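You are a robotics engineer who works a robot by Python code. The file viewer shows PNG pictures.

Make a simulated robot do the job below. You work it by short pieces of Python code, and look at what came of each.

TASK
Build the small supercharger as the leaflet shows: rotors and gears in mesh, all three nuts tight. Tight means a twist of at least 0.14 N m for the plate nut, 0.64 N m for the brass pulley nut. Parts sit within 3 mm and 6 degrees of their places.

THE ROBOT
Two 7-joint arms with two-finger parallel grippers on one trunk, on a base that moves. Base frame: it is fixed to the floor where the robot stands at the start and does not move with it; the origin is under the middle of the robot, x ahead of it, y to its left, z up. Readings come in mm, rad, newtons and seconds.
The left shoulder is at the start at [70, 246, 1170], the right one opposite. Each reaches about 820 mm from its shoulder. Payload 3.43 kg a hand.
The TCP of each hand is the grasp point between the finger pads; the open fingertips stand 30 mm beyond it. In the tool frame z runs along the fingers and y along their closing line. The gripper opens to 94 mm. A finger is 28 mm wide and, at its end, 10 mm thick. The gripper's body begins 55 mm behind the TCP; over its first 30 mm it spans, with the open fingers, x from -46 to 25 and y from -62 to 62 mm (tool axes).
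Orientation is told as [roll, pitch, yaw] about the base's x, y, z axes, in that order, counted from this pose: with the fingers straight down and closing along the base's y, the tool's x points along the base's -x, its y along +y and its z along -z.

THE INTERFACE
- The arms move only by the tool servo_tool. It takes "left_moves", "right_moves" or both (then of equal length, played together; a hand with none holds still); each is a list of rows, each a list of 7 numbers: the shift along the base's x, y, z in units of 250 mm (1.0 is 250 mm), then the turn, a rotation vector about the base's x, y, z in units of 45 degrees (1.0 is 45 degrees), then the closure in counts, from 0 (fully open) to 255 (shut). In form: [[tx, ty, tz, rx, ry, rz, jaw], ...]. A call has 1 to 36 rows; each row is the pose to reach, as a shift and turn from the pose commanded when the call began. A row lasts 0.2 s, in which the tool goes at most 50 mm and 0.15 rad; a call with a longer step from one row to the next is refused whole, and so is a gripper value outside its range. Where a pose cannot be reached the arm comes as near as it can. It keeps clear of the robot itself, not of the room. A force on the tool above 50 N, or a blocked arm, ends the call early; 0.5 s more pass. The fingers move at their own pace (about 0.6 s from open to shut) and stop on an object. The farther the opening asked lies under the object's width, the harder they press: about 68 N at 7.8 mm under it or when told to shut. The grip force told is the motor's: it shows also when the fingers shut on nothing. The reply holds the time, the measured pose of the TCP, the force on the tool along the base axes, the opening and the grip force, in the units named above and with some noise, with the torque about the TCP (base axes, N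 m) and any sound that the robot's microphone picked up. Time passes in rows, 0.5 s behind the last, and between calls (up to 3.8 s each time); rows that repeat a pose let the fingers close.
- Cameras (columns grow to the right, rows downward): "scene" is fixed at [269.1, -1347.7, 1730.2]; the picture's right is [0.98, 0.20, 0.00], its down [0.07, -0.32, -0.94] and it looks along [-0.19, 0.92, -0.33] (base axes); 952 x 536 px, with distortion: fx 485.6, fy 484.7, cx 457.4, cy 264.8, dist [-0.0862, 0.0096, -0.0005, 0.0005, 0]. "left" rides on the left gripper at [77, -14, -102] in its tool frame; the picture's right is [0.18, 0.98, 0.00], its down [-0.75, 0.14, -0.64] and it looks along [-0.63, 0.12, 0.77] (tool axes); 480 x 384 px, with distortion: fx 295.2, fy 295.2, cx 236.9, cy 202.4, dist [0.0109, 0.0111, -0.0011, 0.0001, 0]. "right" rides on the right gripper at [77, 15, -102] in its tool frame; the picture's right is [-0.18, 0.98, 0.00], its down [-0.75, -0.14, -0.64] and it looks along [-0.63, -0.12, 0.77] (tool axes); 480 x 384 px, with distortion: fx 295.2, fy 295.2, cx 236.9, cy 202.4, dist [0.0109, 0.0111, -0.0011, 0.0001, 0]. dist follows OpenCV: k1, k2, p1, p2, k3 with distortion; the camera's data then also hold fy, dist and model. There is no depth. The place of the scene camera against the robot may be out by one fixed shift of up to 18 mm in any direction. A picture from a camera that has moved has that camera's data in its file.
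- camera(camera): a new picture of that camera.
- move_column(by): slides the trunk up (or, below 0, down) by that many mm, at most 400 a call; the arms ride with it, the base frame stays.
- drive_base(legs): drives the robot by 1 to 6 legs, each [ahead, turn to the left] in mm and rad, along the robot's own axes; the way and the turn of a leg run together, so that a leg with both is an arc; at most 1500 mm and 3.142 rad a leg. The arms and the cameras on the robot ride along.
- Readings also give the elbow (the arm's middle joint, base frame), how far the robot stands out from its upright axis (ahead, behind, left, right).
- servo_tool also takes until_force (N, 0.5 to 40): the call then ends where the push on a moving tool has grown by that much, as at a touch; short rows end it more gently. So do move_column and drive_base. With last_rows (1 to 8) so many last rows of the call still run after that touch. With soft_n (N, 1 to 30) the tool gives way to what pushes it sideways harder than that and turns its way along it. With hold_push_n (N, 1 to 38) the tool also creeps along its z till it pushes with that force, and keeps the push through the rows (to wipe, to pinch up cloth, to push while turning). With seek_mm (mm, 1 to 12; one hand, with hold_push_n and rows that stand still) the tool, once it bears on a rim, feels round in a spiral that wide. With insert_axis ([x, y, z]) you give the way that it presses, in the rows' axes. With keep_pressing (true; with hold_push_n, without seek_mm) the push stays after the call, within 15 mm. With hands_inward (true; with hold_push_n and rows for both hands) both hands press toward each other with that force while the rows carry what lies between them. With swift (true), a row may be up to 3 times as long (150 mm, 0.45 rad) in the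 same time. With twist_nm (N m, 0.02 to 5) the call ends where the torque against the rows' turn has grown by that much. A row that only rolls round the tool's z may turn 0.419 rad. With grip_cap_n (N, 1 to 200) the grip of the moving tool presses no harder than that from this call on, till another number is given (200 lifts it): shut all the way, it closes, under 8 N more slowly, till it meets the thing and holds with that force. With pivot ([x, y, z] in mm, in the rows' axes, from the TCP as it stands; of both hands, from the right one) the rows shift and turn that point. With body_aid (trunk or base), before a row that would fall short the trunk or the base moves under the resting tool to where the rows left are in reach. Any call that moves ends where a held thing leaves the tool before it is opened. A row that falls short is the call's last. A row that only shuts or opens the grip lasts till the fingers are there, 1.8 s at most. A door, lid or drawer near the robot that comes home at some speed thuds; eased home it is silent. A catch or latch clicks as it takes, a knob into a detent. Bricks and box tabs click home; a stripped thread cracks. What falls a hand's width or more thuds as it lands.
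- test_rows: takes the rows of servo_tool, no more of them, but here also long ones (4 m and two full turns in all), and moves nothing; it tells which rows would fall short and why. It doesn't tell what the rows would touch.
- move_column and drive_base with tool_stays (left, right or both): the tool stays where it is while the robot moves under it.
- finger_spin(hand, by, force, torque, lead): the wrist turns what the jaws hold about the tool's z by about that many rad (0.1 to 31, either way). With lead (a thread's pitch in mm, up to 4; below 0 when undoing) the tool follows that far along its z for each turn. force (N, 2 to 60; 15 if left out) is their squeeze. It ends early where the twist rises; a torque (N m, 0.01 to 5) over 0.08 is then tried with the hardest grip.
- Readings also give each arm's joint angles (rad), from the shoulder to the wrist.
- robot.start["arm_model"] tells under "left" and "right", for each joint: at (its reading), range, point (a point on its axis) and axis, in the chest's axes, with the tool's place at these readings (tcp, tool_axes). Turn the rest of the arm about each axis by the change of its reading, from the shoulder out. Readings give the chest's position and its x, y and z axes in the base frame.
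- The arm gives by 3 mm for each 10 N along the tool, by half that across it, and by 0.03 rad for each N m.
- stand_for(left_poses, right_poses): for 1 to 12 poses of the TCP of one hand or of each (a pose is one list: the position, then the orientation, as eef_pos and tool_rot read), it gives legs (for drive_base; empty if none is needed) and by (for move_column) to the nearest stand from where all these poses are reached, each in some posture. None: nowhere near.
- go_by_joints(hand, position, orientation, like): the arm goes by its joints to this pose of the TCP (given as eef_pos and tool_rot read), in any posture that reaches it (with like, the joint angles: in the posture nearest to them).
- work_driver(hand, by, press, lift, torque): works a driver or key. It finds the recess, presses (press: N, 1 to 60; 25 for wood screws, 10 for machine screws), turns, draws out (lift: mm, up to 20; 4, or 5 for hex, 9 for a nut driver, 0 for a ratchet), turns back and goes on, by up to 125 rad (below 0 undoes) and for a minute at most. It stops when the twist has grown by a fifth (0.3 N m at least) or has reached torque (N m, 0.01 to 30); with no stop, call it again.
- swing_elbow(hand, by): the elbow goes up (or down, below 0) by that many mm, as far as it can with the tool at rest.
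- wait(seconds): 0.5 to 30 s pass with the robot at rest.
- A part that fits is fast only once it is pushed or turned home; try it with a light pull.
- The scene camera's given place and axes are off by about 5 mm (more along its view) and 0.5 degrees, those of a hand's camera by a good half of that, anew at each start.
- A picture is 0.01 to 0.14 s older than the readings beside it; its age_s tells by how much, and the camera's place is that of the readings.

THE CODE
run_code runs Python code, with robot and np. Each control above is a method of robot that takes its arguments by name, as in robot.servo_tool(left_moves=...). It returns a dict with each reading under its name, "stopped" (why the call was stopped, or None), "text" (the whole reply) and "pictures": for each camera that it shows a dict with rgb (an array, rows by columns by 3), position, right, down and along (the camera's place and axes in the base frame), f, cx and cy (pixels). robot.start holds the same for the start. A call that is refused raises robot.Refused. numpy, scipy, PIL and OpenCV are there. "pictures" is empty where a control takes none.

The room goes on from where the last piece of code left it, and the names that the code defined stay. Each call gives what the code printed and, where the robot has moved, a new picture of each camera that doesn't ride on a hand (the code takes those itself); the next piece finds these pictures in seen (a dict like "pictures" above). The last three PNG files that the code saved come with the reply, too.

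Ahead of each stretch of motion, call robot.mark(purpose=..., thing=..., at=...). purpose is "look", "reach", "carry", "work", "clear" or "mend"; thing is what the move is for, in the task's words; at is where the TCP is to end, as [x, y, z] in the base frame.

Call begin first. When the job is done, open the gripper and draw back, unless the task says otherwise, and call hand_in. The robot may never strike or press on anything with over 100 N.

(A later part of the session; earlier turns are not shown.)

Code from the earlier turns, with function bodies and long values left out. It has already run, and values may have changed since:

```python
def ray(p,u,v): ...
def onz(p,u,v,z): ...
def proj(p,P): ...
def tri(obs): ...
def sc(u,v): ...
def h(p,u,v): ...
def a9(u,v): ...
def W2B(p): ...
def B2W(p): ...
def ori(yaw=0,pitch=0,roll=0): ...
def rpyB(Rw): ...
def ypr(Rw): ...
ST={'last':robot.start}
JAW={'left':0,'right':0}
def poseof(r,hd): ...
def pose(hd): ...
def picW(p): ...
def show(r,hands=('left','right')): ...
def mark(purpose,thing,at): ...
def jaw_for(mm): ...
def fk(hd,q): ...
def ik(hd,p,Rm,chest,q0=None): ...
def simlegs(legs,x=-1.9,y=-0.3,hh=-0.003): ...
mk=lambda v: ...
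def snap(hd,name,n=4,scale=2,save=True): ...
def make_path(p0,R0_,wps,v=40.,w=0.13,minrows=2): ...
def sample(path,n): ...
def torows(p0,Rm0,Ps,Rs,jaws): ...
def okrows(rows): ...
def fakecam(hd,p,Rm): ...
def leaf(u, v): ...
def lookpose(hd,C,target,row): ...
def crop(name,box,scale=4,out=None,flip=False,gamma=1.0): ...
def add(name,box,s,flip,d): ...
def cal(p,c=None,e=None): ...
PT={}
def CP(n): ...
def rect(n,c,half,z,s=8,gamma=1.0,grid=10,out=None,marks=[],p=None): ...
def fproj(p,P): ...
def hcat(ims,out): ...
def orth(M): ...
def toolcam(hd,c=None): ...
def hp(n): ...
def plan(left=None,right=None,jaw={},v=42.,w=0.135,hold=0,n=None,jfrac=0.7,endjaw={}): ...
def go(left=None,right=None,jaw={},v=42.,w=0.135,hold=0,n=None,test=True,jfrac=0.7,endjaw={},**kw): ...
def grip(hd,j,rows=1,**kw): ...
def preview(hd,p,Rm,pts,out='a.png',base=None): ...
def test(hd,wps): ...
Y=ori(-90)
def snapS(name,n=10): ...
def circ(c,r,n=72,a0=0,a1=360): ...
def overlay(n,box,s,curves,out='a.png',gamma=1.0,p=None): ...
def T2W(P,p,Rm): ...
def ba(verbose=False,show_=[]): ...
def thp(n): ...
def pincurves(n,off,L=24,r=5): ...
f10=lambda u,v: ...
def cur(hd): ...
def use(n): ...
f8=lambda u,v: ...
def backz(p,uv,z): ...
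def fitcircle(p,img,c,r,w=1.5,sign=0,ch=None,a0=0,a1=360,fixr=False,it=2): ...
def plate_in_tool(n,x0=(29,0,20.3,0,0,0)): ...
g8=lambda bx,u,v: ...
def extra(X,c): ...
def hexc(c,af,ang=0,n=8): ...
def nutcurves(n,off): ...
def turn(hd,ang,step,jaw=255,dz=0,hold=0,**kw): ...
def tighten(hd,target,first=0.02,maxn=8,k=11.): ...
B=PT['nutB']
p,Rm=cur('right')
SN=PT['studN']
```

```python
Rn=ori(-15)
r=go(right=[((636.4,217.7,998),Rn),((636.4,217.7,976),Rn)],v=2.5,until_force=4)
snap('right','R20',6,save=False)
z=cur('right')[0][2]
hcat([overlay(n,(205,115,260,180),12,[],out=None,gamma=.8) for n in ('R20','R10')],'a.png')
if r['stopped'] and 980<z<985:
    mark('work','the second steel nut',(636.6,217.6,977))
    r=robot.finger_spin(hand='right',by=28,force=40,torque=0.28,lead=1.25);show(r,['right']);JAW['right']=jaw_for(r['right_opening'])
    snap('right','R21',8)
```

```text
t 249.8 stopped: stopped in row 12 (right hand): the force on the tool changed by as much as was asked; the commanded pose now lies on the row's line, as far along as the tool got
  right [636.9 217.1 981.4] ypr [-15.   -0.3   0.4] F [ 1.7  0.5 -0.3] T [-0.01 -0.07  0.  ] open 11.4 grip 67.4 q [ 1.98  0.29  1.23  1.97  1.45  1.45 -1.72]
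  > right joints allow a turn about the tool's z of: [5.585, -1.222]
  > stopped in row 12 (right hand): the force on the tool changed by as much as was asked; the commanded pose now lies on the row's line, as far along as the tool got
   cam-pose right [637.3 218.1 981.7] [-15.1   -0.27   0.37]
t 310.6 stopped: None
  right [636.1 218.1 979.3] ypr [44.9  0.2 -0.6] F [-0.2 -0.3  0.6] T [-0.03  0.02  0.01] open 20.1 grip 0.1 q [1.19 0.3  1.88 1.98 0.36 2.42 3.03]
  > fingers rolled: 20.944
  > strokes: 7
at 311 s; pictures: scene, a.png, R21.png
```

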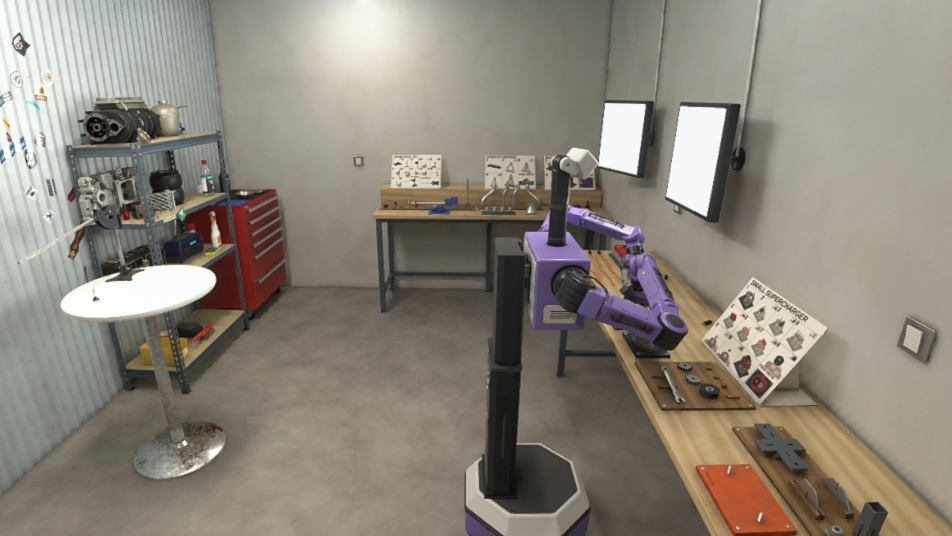

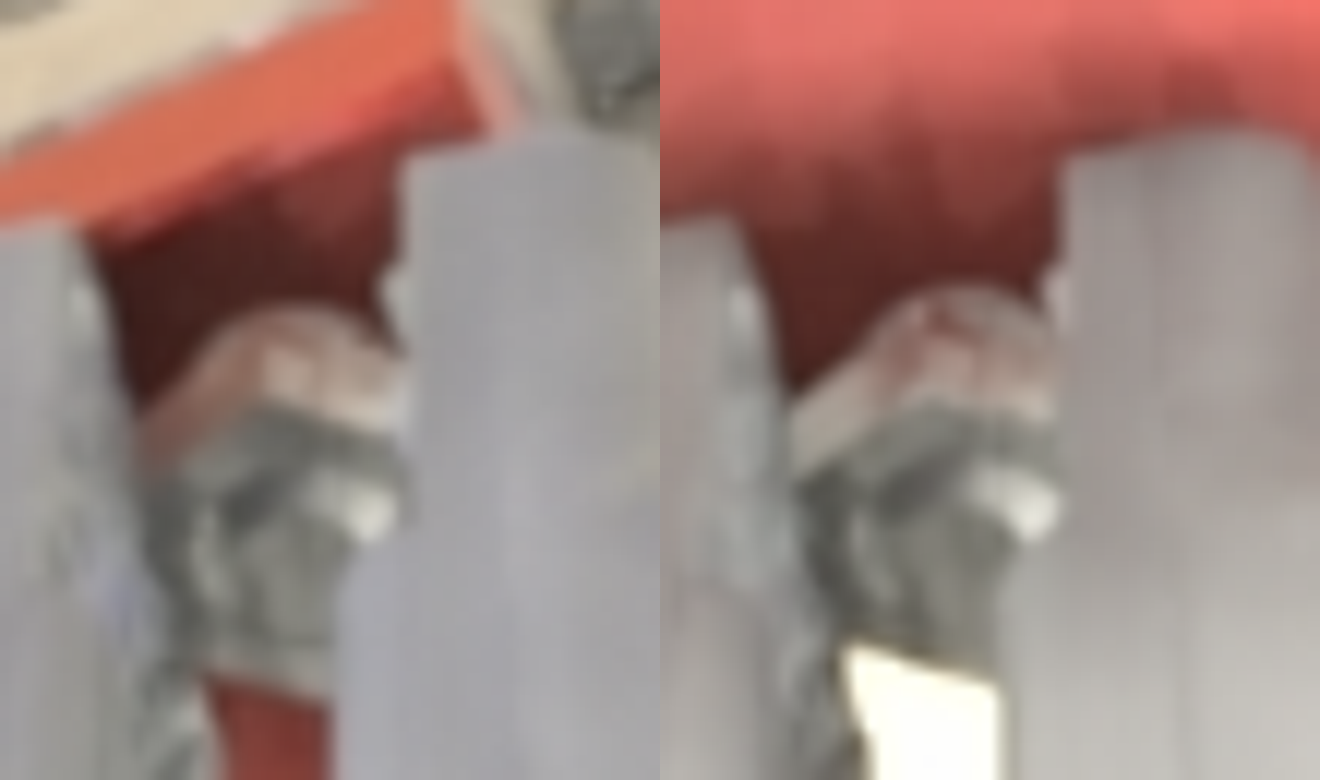

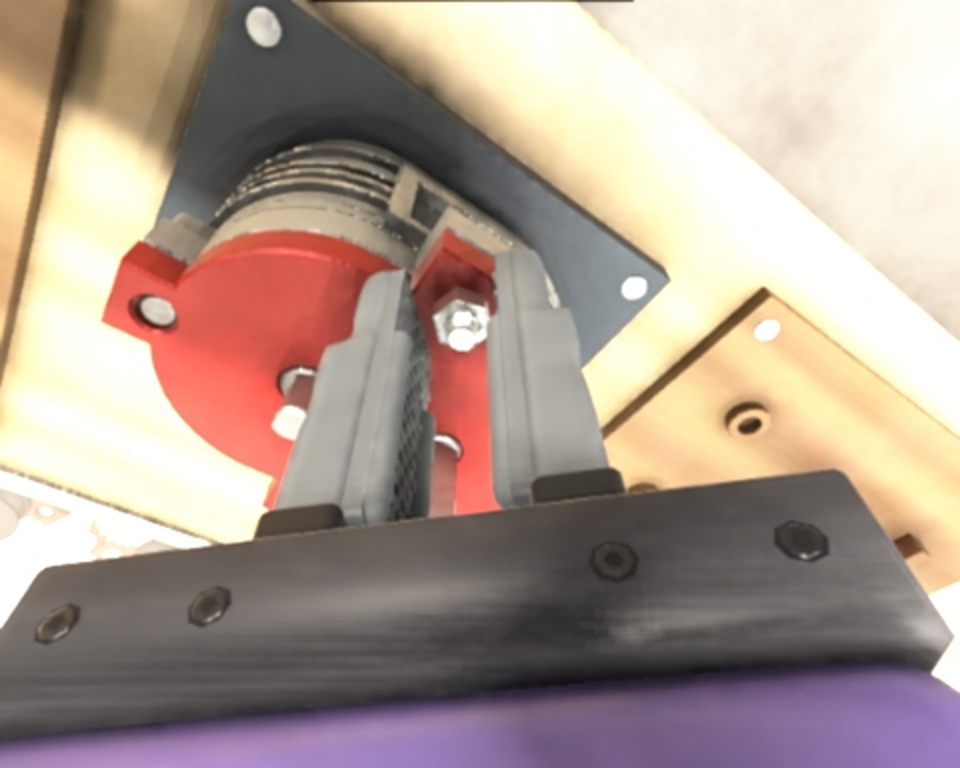

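```python
print(r['text']);print('elbow W',B2W(r['right_elbow']))
snapS('S2',6)
crop('S2',(560,240,780,430),6,out='b.png')
add('R21',(0,0),2,False,dict(bsNR=(264,26),bsNL=(634,288),pinR=(157,310),lbNR=(766,329)))
ba(False,['studN']);SN=PT['studN'];print(thp('R21')[0],ypr(thp('R21')[1]))
hcat([overlay('R21',(205,125,255,185),12,cv,out=None) for cv in ([],[hexc((SN[0],SN[1],z),13,45) for z in (952.7,945.9)]+[circ(SN,3.5,24)])]+[rect('R21',SN,12,953.5,22,grid=5)],'a.png')
```

```text
t: 310.6
left_eef_pos: [614.3, 545.8, 1028.9]
left_tool_rot: [-0.004, -0.659, -1.393]
left_wrist_force: [-1.0, 0.4, -0.4]
left_mean force: [-0.21, 0.06, -0.04]
left_ft_torque: [0.03, 0.02, -0.01]
left_opening: 93.9
left_gripper_force: 0.2
left_joint angles: [2.498, 1.25, 0.572, 2.04, -0.429, -1.229, -0.838]
left_elbow: [282.9, 774.3, 1244.2]
right_eef_pos: [588.6, 325.2, 979.3]
right_tool_rot: [-0.011, -0.004, 0.959]
right_wrist_force: [-0.2, -0.3, 0.6]
right_mean force: [-0.49, 0.38, -0.39]
right_ft_torque: [-0.03, 0.01, 0.01]
right_opening: 20.1
right_gripper_force: 0.1
right_joint angles: [1.19, 0.297, 1.883, 1.977, 0.365, 2.419, 3.03]
right_elbow: [620.2, 3.7, 1072.5]
trunk travel left (down, up): [-751.0, 89.0]
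robot x, y, heading: [230.1, 236.9, 0.194]
stands out: [497.0, 272.0, 592.0, 366.0]
chest position: [233.1, 239.0, 1171.1]
chest axes: [[0.9815, 0.1915, -0.0001], [-0.1915, 0.9815, -0.0002], [0.0001, 0.0002, 1.0]]
fingers rolled: 20.944
strokes: 7
elbow W [ 611.42  -104.053 1072.5  ]
misfit R1 {'pl_sF': [-0.9, -0.8]}
misfit L5 {'flR': [1.1, -0.2]}
misfit L27 {'ring': [0.0, 1.0]}
misfit R9 {'shaft2': [-1.0, 0.2]}
studN [636.78 217.58 959.61] [0.2 0.2 0.4]
[636.34  217.21  977.435] [44.823  0.133 -0.669]
at 311 s; pictures: b.png, a.png
```

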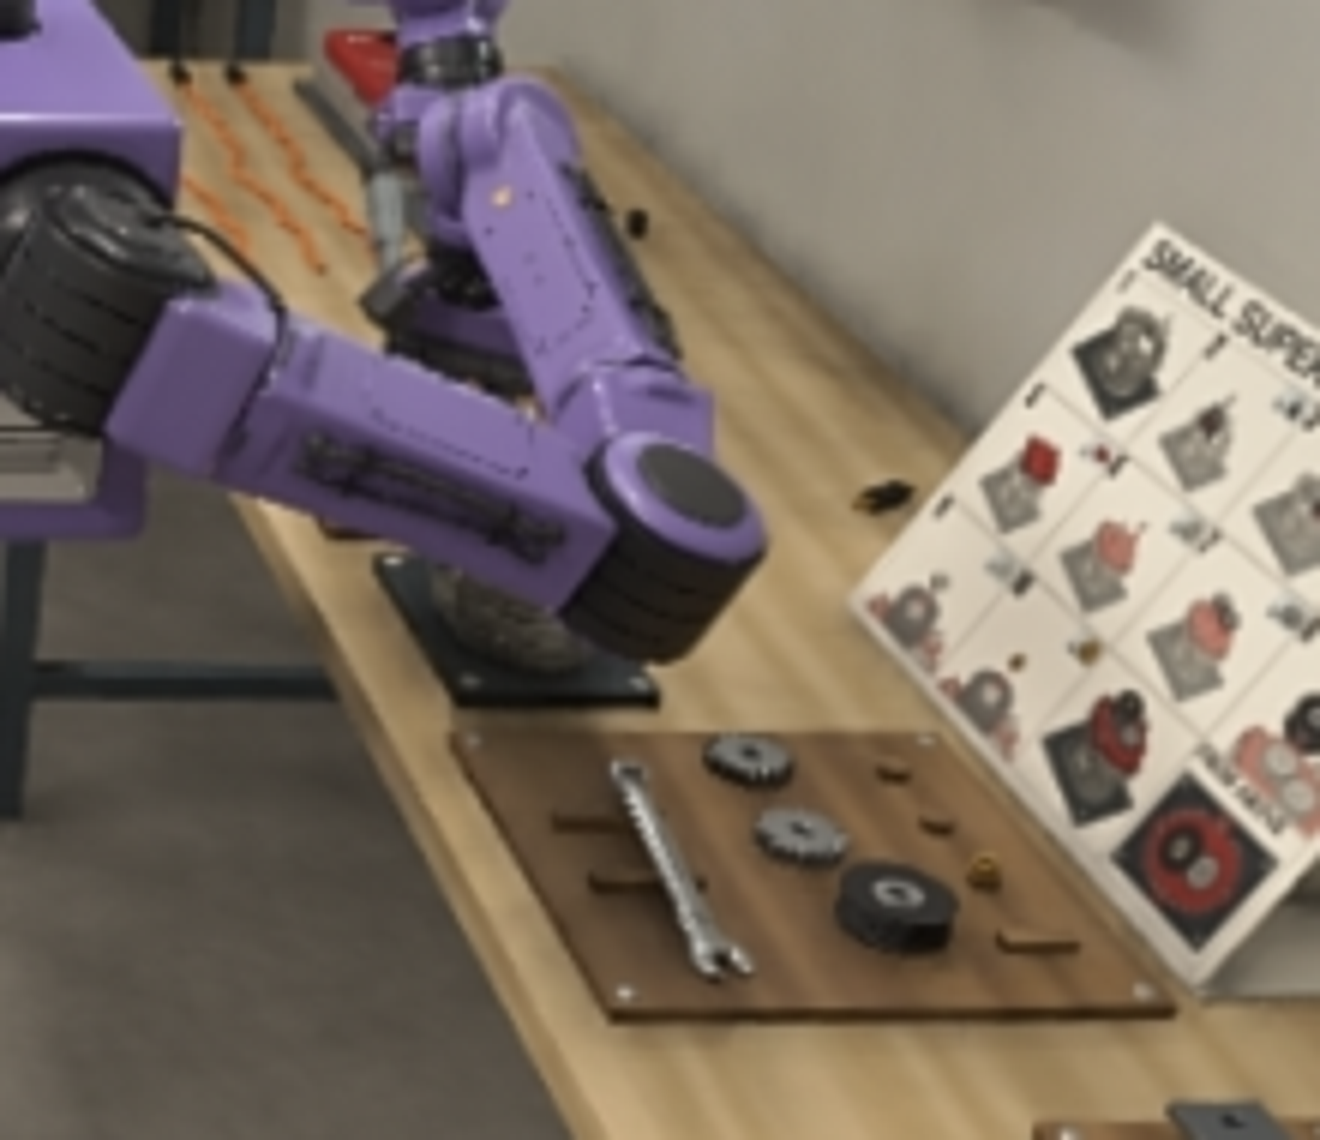

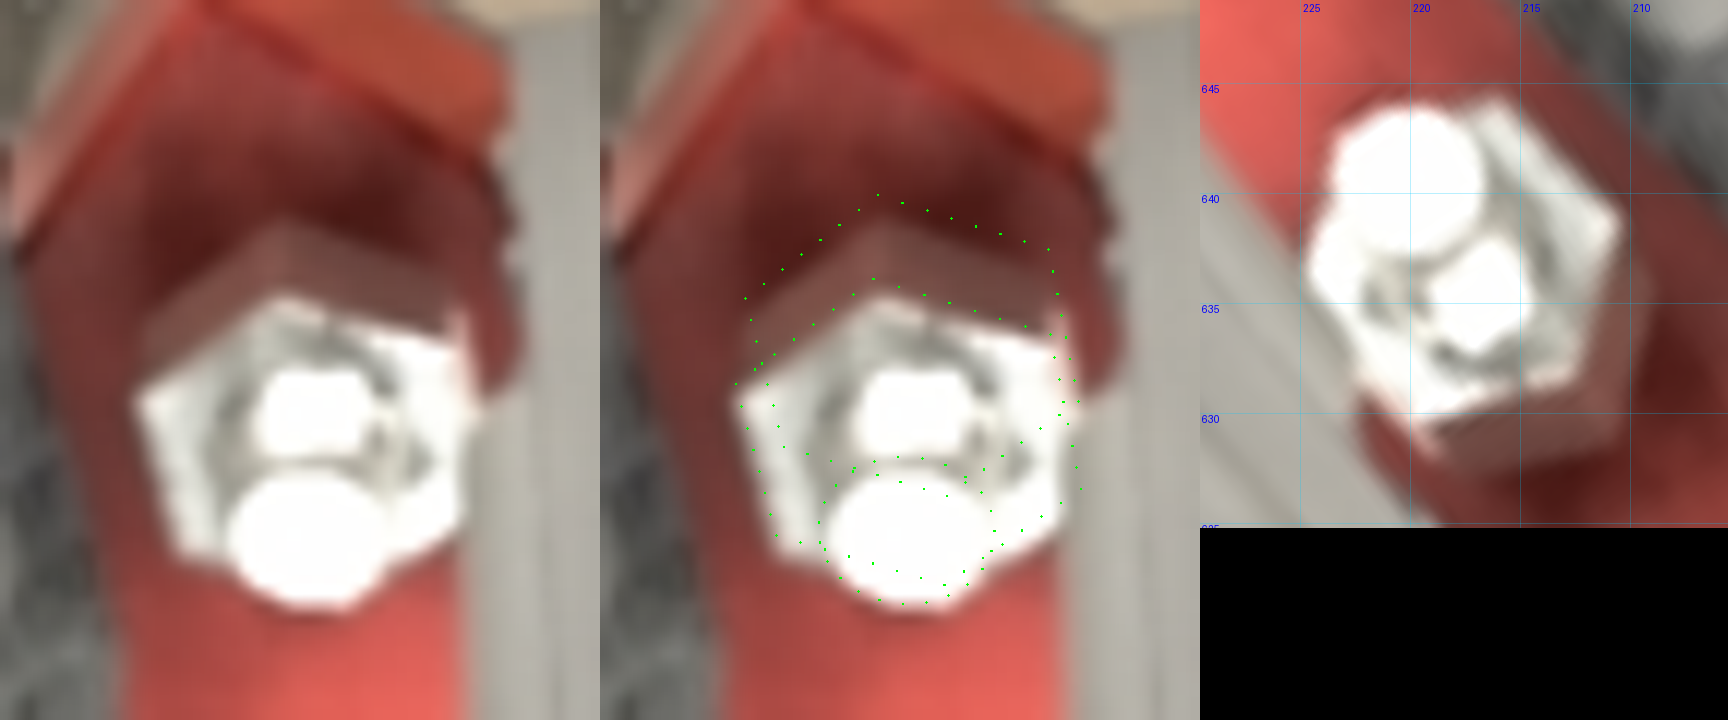

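```python
def roll(hd,ang,jaw,step=0.36,shift=(0,0,0),endjaw=None,hold=0,**kw):
    "pure roll about the tool's z (positive = clockwise from above), eased"
    p,Rm=pose(hd);ax=W2B(Rm[:,2]);n=max(2,int(np.ceil(abs(ang)/step+1.2)))
    k=np.arange(n)+.5;wt=np.minimum(1,np.minimum(k/1.0,(n-k)/1.3));u=np.cumsum(wt)/wt.sum()
    rows=[[float(x) for x in np.r_[W2B(shift)*t/250,ax*ang*t/(np.pi/4),jaw]] for t in u]
    rows+=[list(rows[-1]) for i in range(hold)]
    if endjaw is not None: rows.append(rows[-1][:6]+[float(endjaw)])
    r=robot.servo_tool(**{hd+'_moves':rows},**kw);JAW[hd]=jaw if endjaw is None or r['stopped'] else endjaw
    show(r,[hd]);print('   elbow',B2W(r[hd+'_elbow']).round());return r
r=roll('right',-np.radians(240),jaw_for(24))
```

```text
t 313.7 stopped: None
  right [636.6 218.3 979.5] ypr [-75.2   0.4   0.8] F [-0.1  0.8  0.8] T [-0.01  0.03 -0.01] open 23.9 grip 0.1 q [ 1.7   0.34  1.44  1.98  1.1   1.74 -0.73]
  > right joints allow a turn about the tool's z of: [4.538, -2.269]
   elbow [ 627. -115. 1209.]
at 314 s; pictures: scene
```

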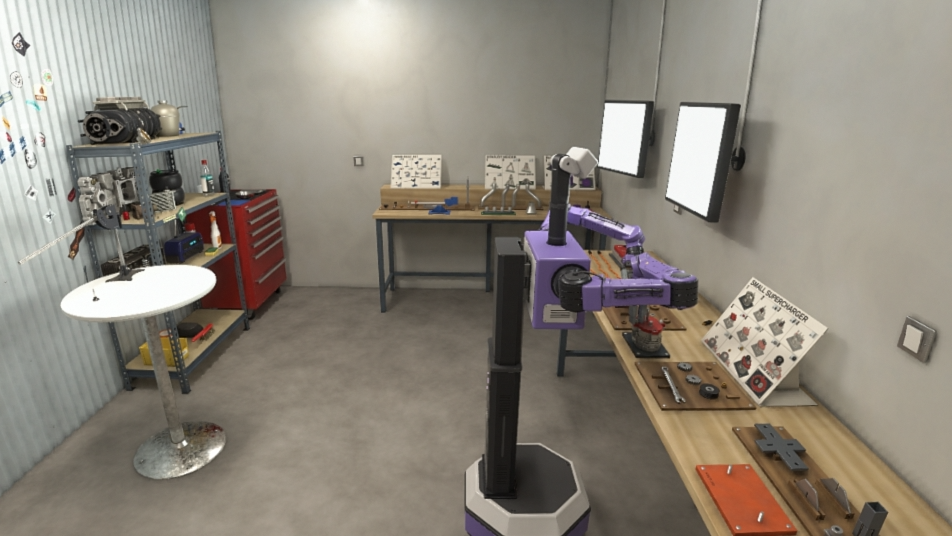

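```python
snap('right','R22',6)
print(cur('right')[0],hp('R22')[0])
overlay('R22',(200,115,265,190),10,[hexc((SN[0],SN[1],z),13,45) for z in (953.8,947)]+[circ(SN,3.5,24)])
```

```text
[636.515 218.132 978.691] [636.458 217.992 977.877]
at 314 s; pictures: R22.png, a.png
```

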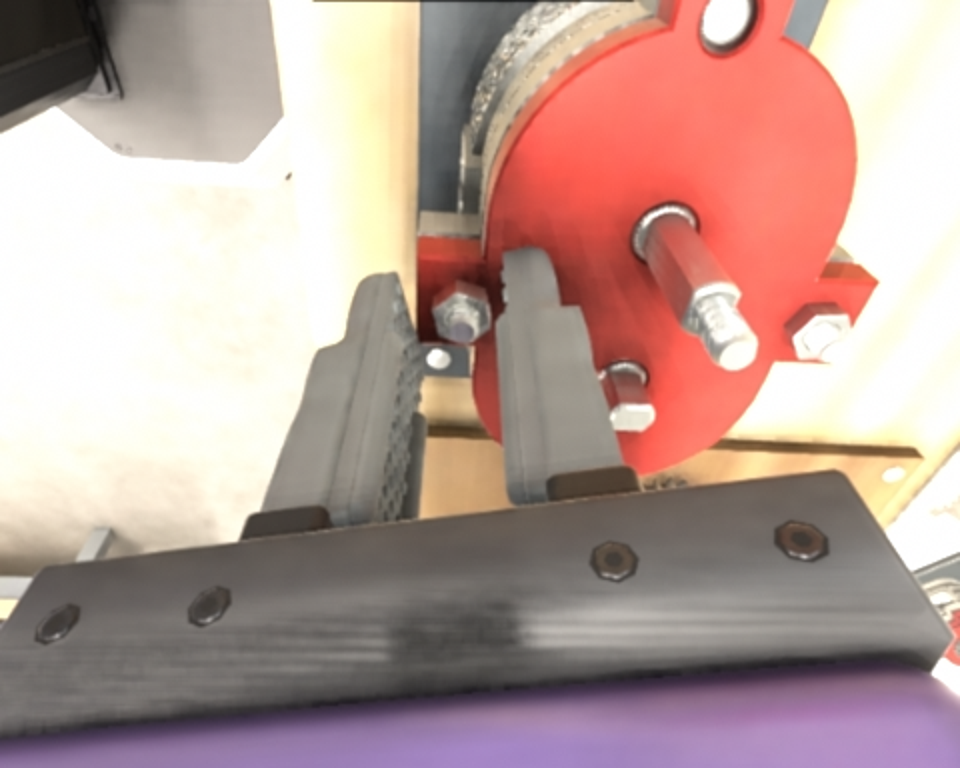

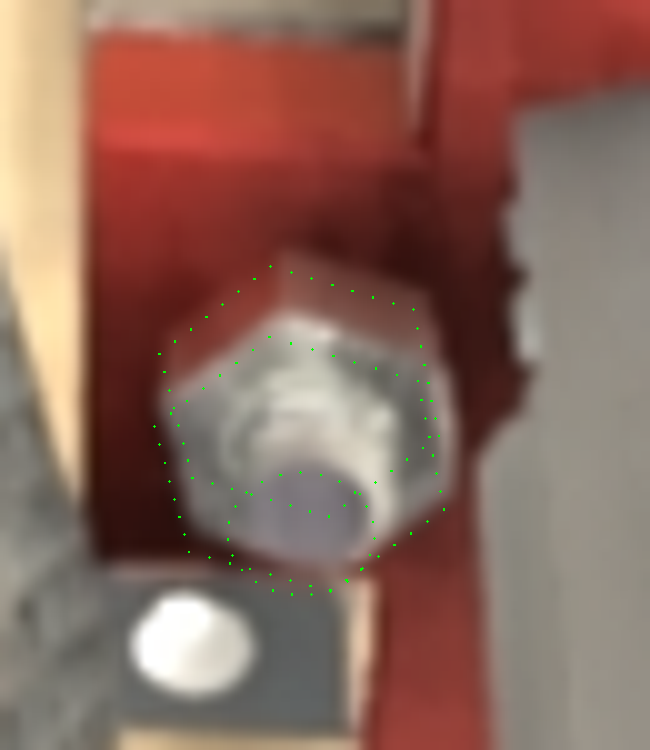

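```python
def rows_rel(hd,steps):
    return [[float(x) for x in np.r_[W2B(s)/250,0,0,0,j]] for s,j in steps]
r=robot.servo_tool(right_moves=rows_rel('right',[((0.3,-0.2,-1.8),jaw_for(24)),((0.3,-0.2,-1.8),255)]));JAW['right']=255;show(r,['right'])
r=roll('right',np.radians(180),255,step=0.2,twist_nm=0.22)
snap('right','R23',6,save=False)
hcat([overlay(n,(205,125,255,185),12,[],out=None) for n in ('R23','R16')],'a.png')
```

```text
t 314.4 stopped: None
  right [637.  216.4 977.9] ypr [-75.3   0.4   0.8] F [ 1.8 -1.5  0.6] T [ 0.02 -0.    0.02] open 11.8 grip 68.1 q [ 1.7   0.35  1.44  1.98  1.1   1.74 -0.72]
  > right joints allow a turn about the tool's z of: [4.538, -2.269]
t 318.3 stopped: None
  right [636.  218.7 976.5] ypr [104.6  -0.   -1. ] F [-0.4  7.6 -0.5] T [ 0.09 -0.05 -0.02] open 11.8 grip 67.5 q [1.32 0.34 1.76 1.98 0.6  2.19 2.16]
  > right joints allow a turn about the tool's z of: [1.396, -5.411]
   elbow [ 621. -114. 1108.]
at 318 s; pictures: scene, a.png
```

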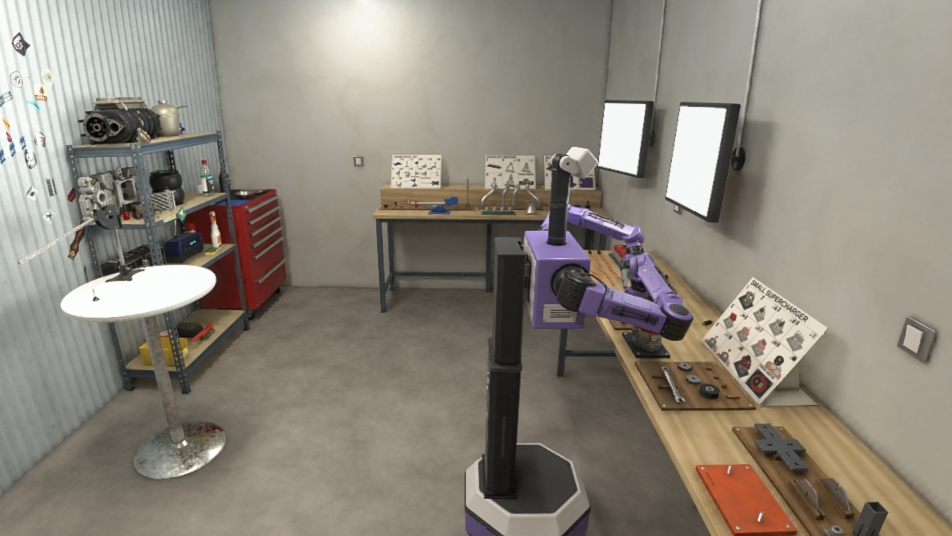

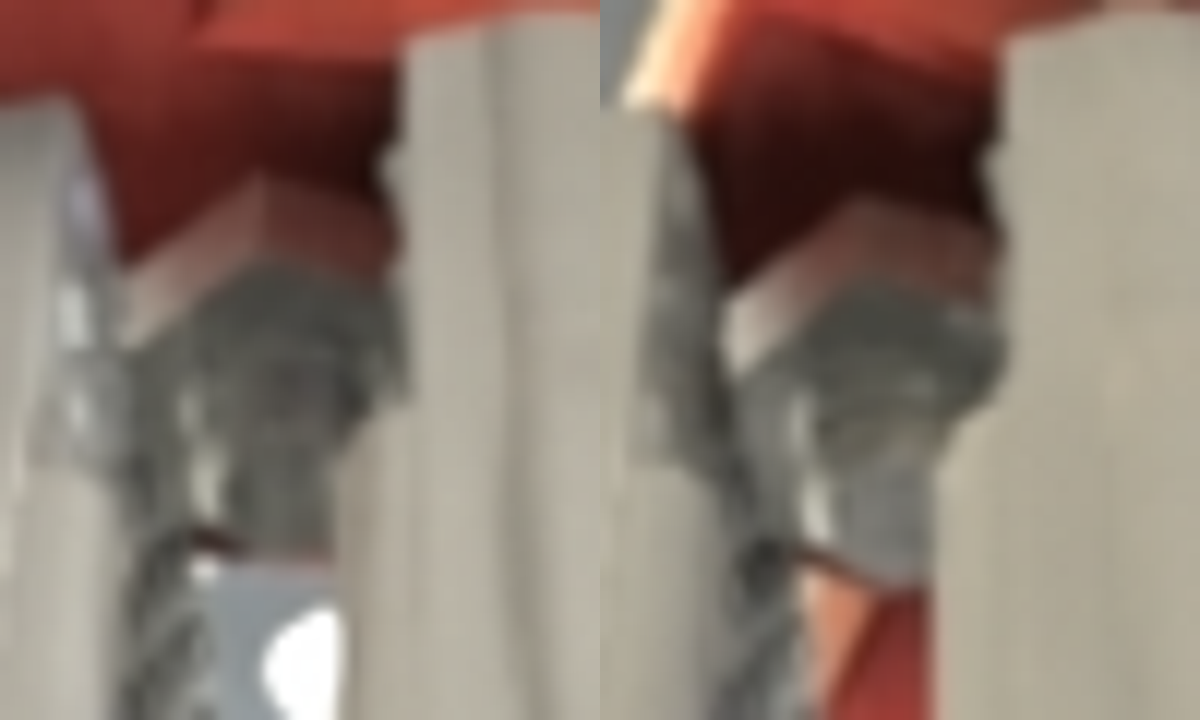

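```python
grip('right',jaw_for(24))
r=roll('right',-np.radians(240),jaw_for(24))
snap('right','R24',6)
print(cur('right')[0],hp('R24')[0])
overlay('R24',(200,115,265,190),10,[hexc((SN[0],SN[1],z),13,45) for z in (953.2,946.4)]+[circ(SN,3.5,24)])
```

```text
t 319.6 stopped: None
  right [636.2 218.7 976.4] ypr [104.1   0.1  -1. ] F [-0.4 -0.9  1.1] T [-0.05 -0.01  0.04] open 24.1 grip 0.0 q [1.32 0.33 1.76 1.98 0.6  2.2  2.17]
  > right joints allow a turn about the tool's z of: [1.396, -5.411]
t 322.8 stopped: None
  right [636.2 215.4 977.4] ypr [-15.    0.5   0.6] F [-0.5  0.3 -0.2] T [ 0.01 -0.01  0.  ] open 24.1 grip 0.0 q [ 1.8   0.34  1.36  1.99  1.22  1.61 -1.73]
  > right joints allow a turn about the tool's z of: [5.585, -1.222]
   elbow [ 622. -116. 1234.]
[636.458 216.442 977.165] [636.742 217.475 976.921]
at 323 s; pictures: scene, R24.png, a.png
```

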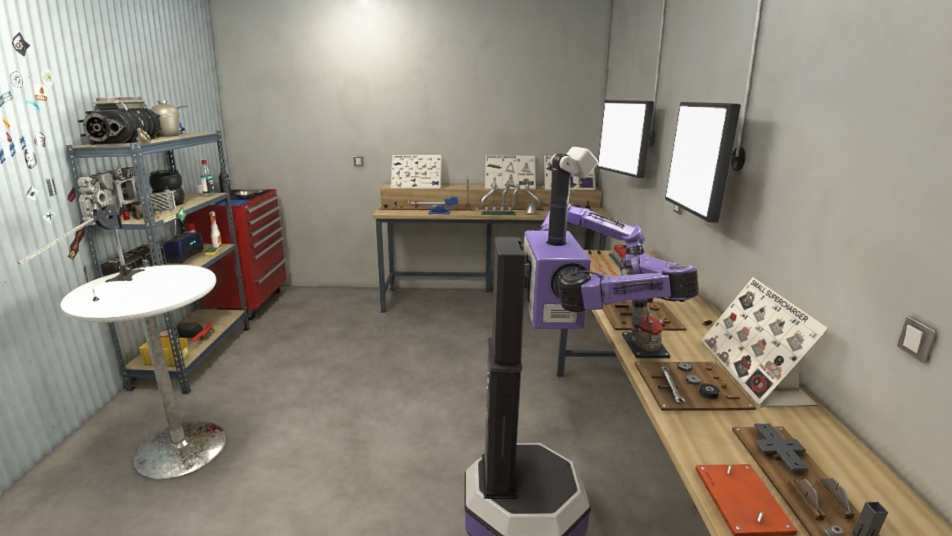

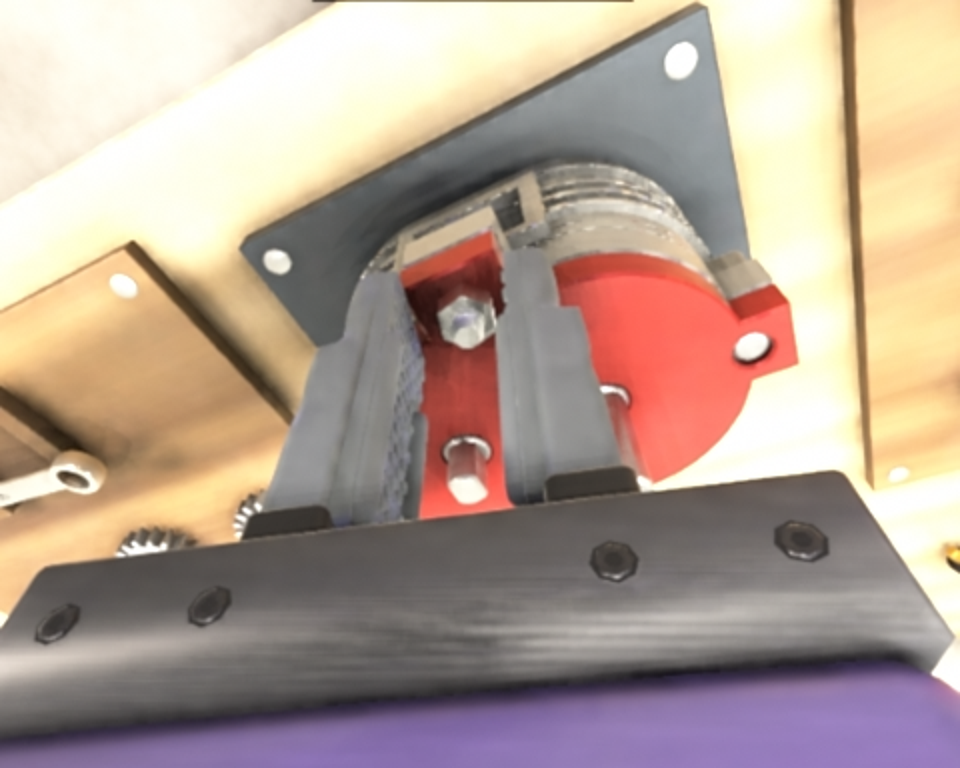

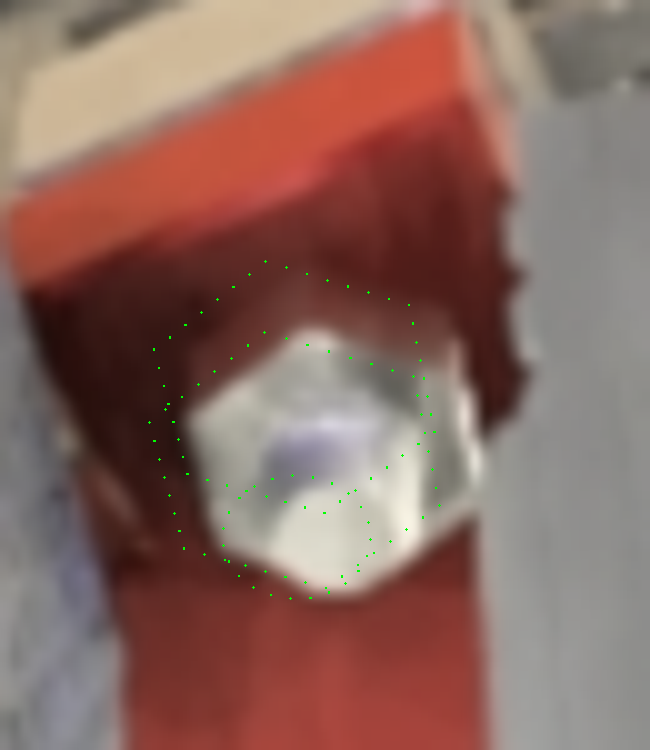

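```python
r=robot.servo_tool(right_moves=rows_rel('right',[((0.4,1.9,0),jaw_for(24)),((0.4,1.9,0),255)]));JAW['right']=255;show(r,['right'])
r=roll('right',np.radians(240),255,step=0.17,twist_nm=0.22)
snap('right','R25',6,save=False)
hcat([overlay(n,(205,125,255,185),12,[],out=None) for n in ('R25','R16')],'a.png')
```

```text
t 323.5 stopped: None
  right [635.5 219.4 977.2] ypr [-15.2   0.6   0.6] F [ 0.2 -3.9  1.9] T [-0.02 -0.02  0.02] open 12.0 grip 68.4 q [ 1.8   0.33  1.36  1.98  1.22  1.62 -1.73]
  > right joints allow a turn about the tool's z of: [5.585, -1.222]
t 326.3 stopped: stopped in row 10 (right hand): the torque grew by the amount asked; the commanded pose is now the measured one
  right [635.8 219.6 977. ] ypr [-101.    -0.2    0.5] F [ 0.4 -0.5  0.3] T [ 0.09  0.15 -0.18] open 12.0 grip 67.8 q [ 1.67  0.35  1.46  1.98  1.07  1.76 -0.29]
  > right joints allow a turn about the tool's z of: [4.189, -2.793]
  > stopped in row 10 (right hand): the torque grew by the amount asked; the commanded pose is now the measured one
   elbow [ 625. -116. 1204.]
at 326 s; pictures: scene, a.png
```

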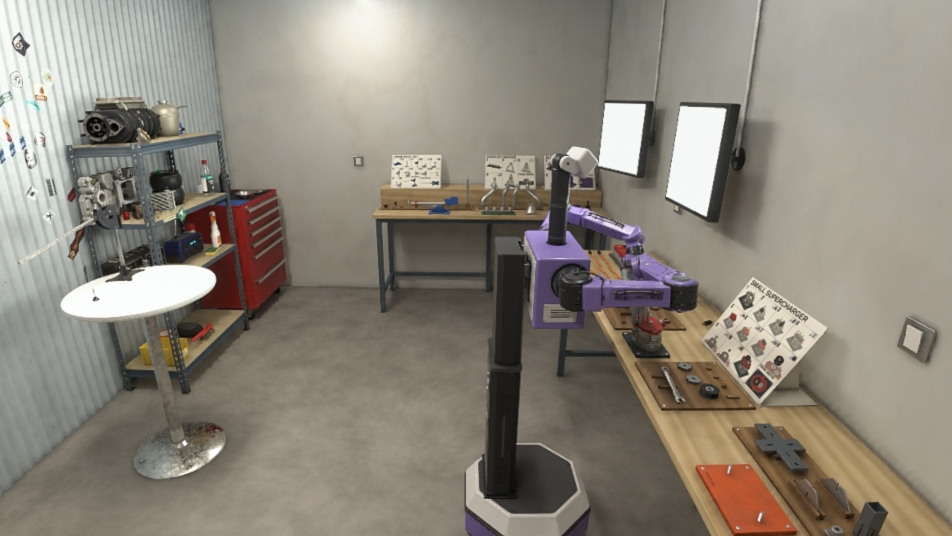

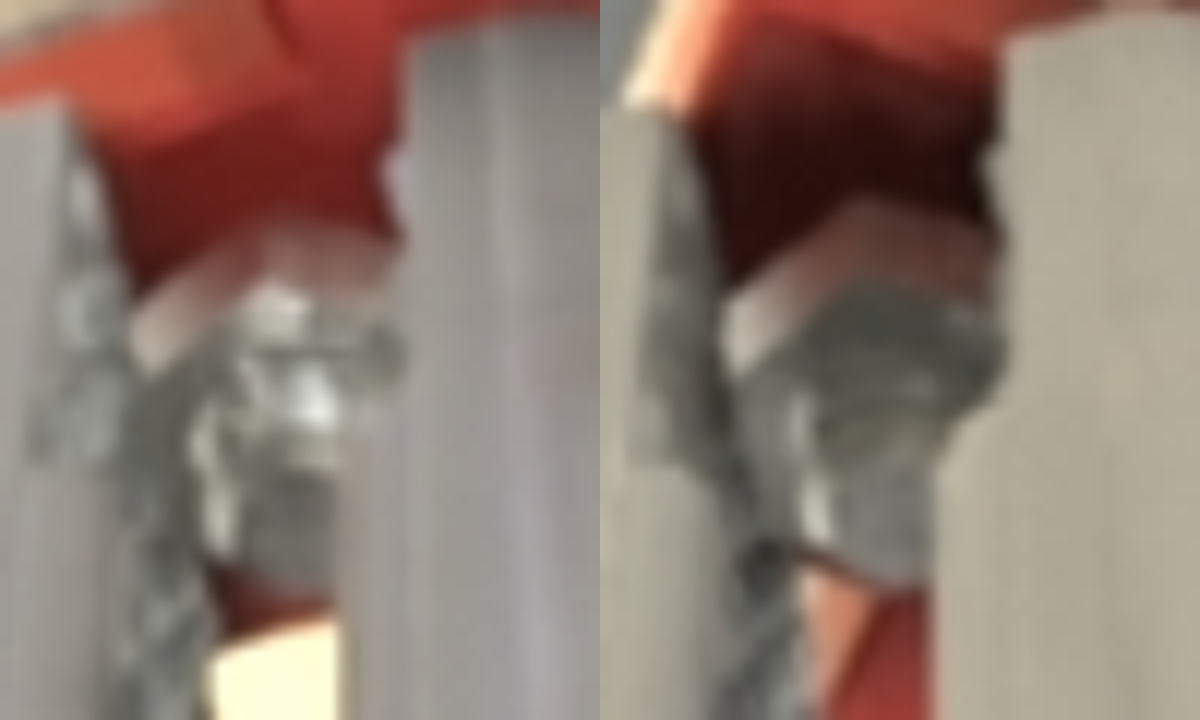

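```python
r=turn('right',0.26,0.03,hold=1)
snap('right','R26',6,save=False)
hcat([overlay(n,(205,125,255,185),12,[],out=None) for n in ('R25','R26')],'a.png')
for k in ('gearA','gearB','pulley'): print(k,PT[k])
hcat([rect('R5',PT[k],30,PT[k][2],10,grid=10,gamma=2) for k in ('gearA','gearB','pulley')],'b.png')
hcat([rect(n,PT['gearA'],30,PT['gearA'][2],10,grid=10,gamma=g) for n,g in (('R17',2),('L13',1),('L14',1))],'c.png')
```

```text
t 328.5 stopped: None
  right [635.9 219.7 977. ] ypr [-114.7   -0.3    0.5] F [-0.5  0.2  0. ] T [-0.08 -0.13  0.33] open 12.0 grip 68.0 q [ 1.65  0.35  1.48  1.97  1.05  1.79 -0.06]
  > right joints allow a turn about the tool's z of: [3.84, -2.967]
gearA [760.58   43.031 871.617]
gearB [756.093 -38.53  871.692]
pulley [ 773.963 -113.517  881.1  ]
at 328 s; pictures: scene, a.png, b.png, c.png
```

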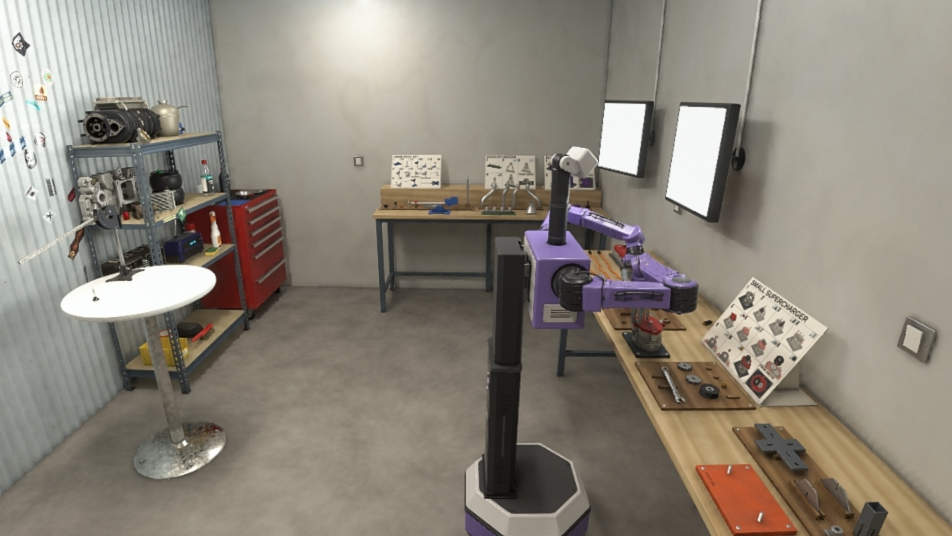

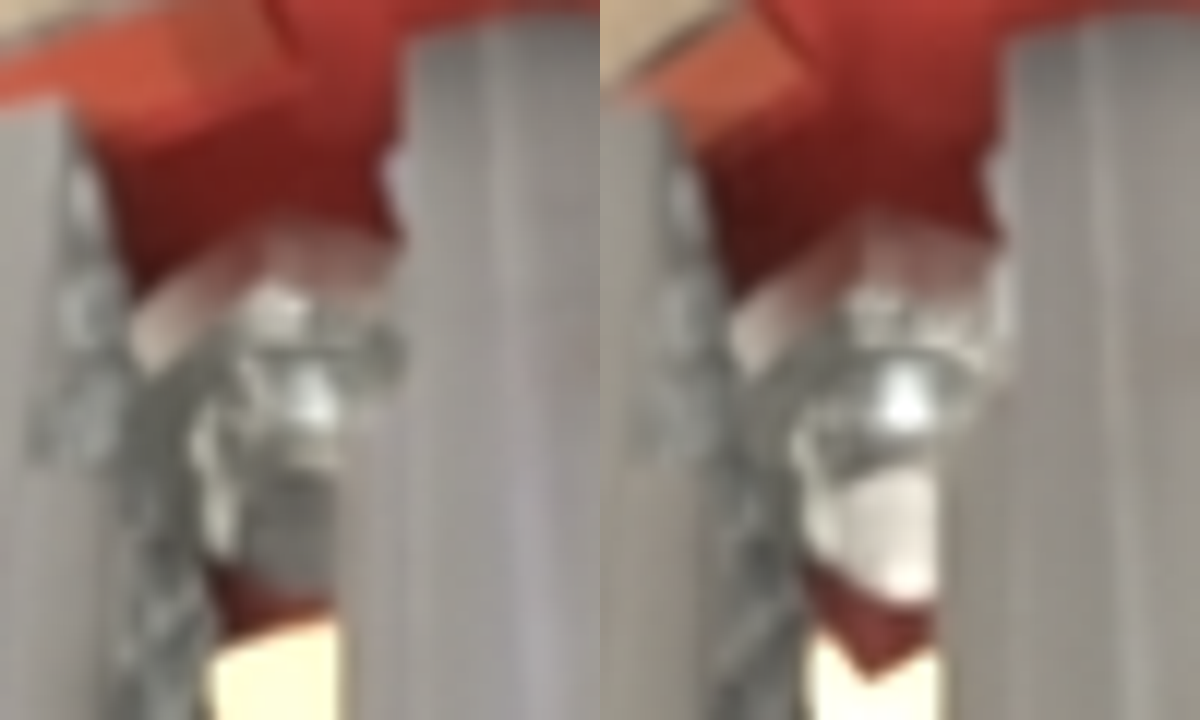

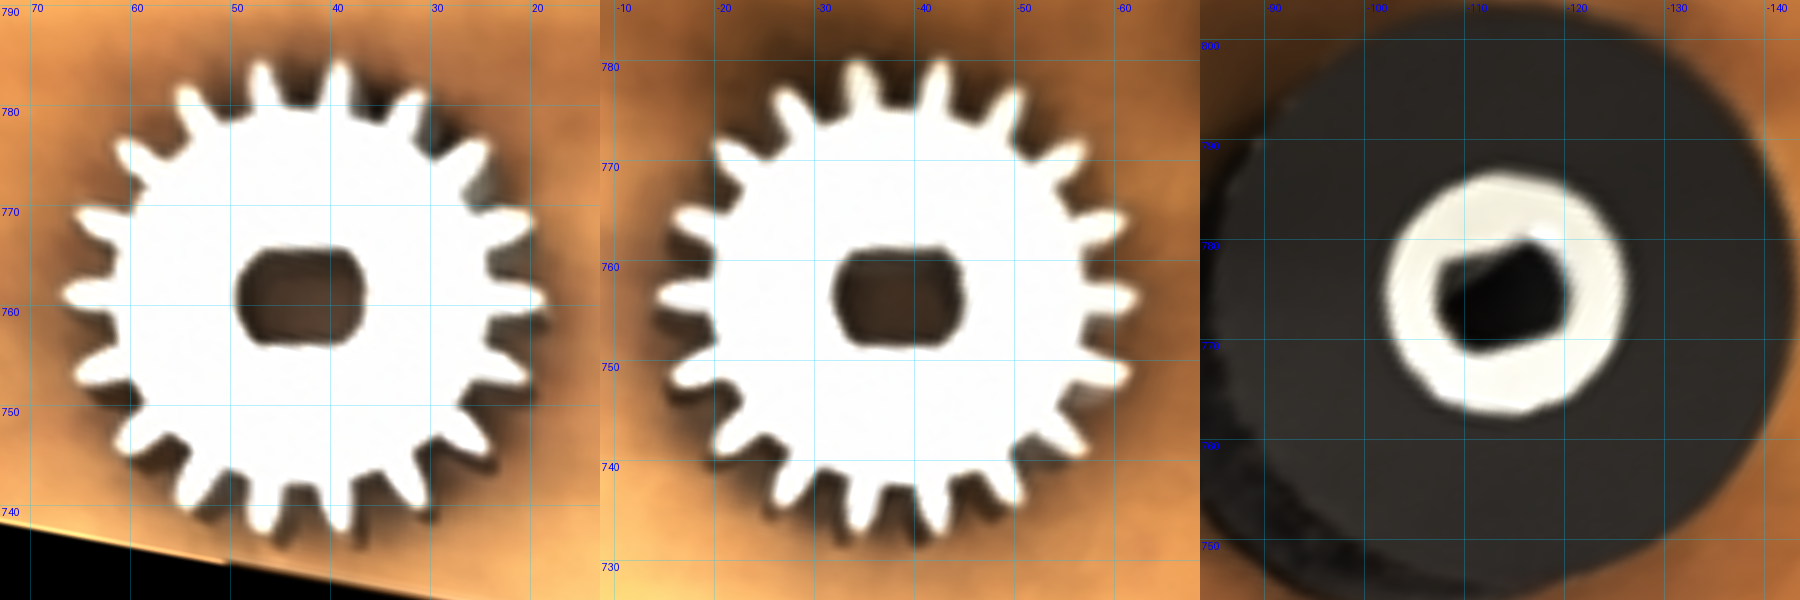

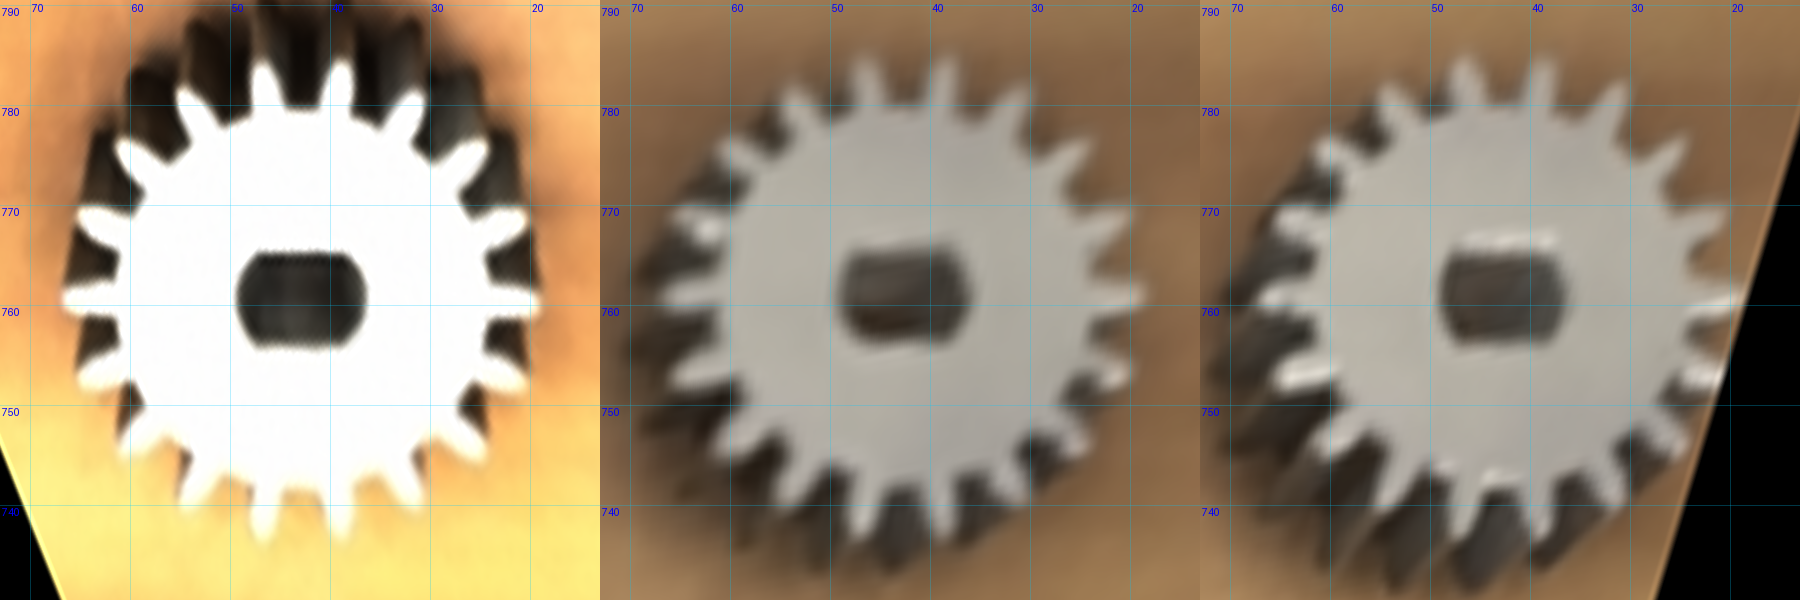

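```python
S1=PT['shaft'];S2=PT['shaft2'];print(S1,S2)
hcat([rect('L29',S2,10,S2[2],22,grid=5),rect('R12',S2,10,S2[2],22,grid=5,gamma=2),rect('R14',S2,10,S2[2],22,grid=5,gamma=2),rect('L19',S2,10,S2[2],22,grid=5)],'a.png')
hcat([rect(n,S1,12,z,18,grid=5) for n,z in (('L29',978),('R22',978),('R22',947),('R9',947))],'b.png')
p,Rm=cur('right');GA=PT['gearA']
mark('clear','the second steel nut',p+[0,0,35])
grip('right',jaw_for(24))
mark('reach','the first gear',(GA[0],GA[1],894))
go(right=[(p+[0,0,20],Rm),(p+[8,-22,40],ori(-110)),((715,95,1000),ori(-95)),((GA[0],GA[1],936),Y)],jaw={'right':jaw_for(66)},jfrac=1,hold=2)
snap('right','R27',8)
```

```text
[682.988 239.709 994.76 ] [682.978 195.762 962.507]
t 329.0 stopped: None
  right [636.  219.8 976.9] ypr [-115.2   -0.4    0.4] F [-0.  -0.1  0. ] T [-0.   -0.01 -0.04] open 24.0 grip 0.1 q [ 1.65  0.35  1.48  1.97  1.05  1.79 -0.05]
  > right joints allow a turn about the tool's z of: [3.84, -2.967]
t 331.5 stopped: None
  right [759.5  40.7 937. ] ypr [-90.2  -0.   -0.1] F [ 0.3 -0.2 -0.1] T [-0.04 -0.    0.02] open 66.5 grip 0.1 q [ 1.66  0.79  1.32  1.84  1.09  1.65 -1.  ]
  > right joints allow a turn about the tool's z of: [5.061, -2.094]
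   cam-pose right [760.   40.9 936.7] [-90.27   0.01  -0.02]
at 332 s; pictures: scene, a.png, b.png, R27.png
```

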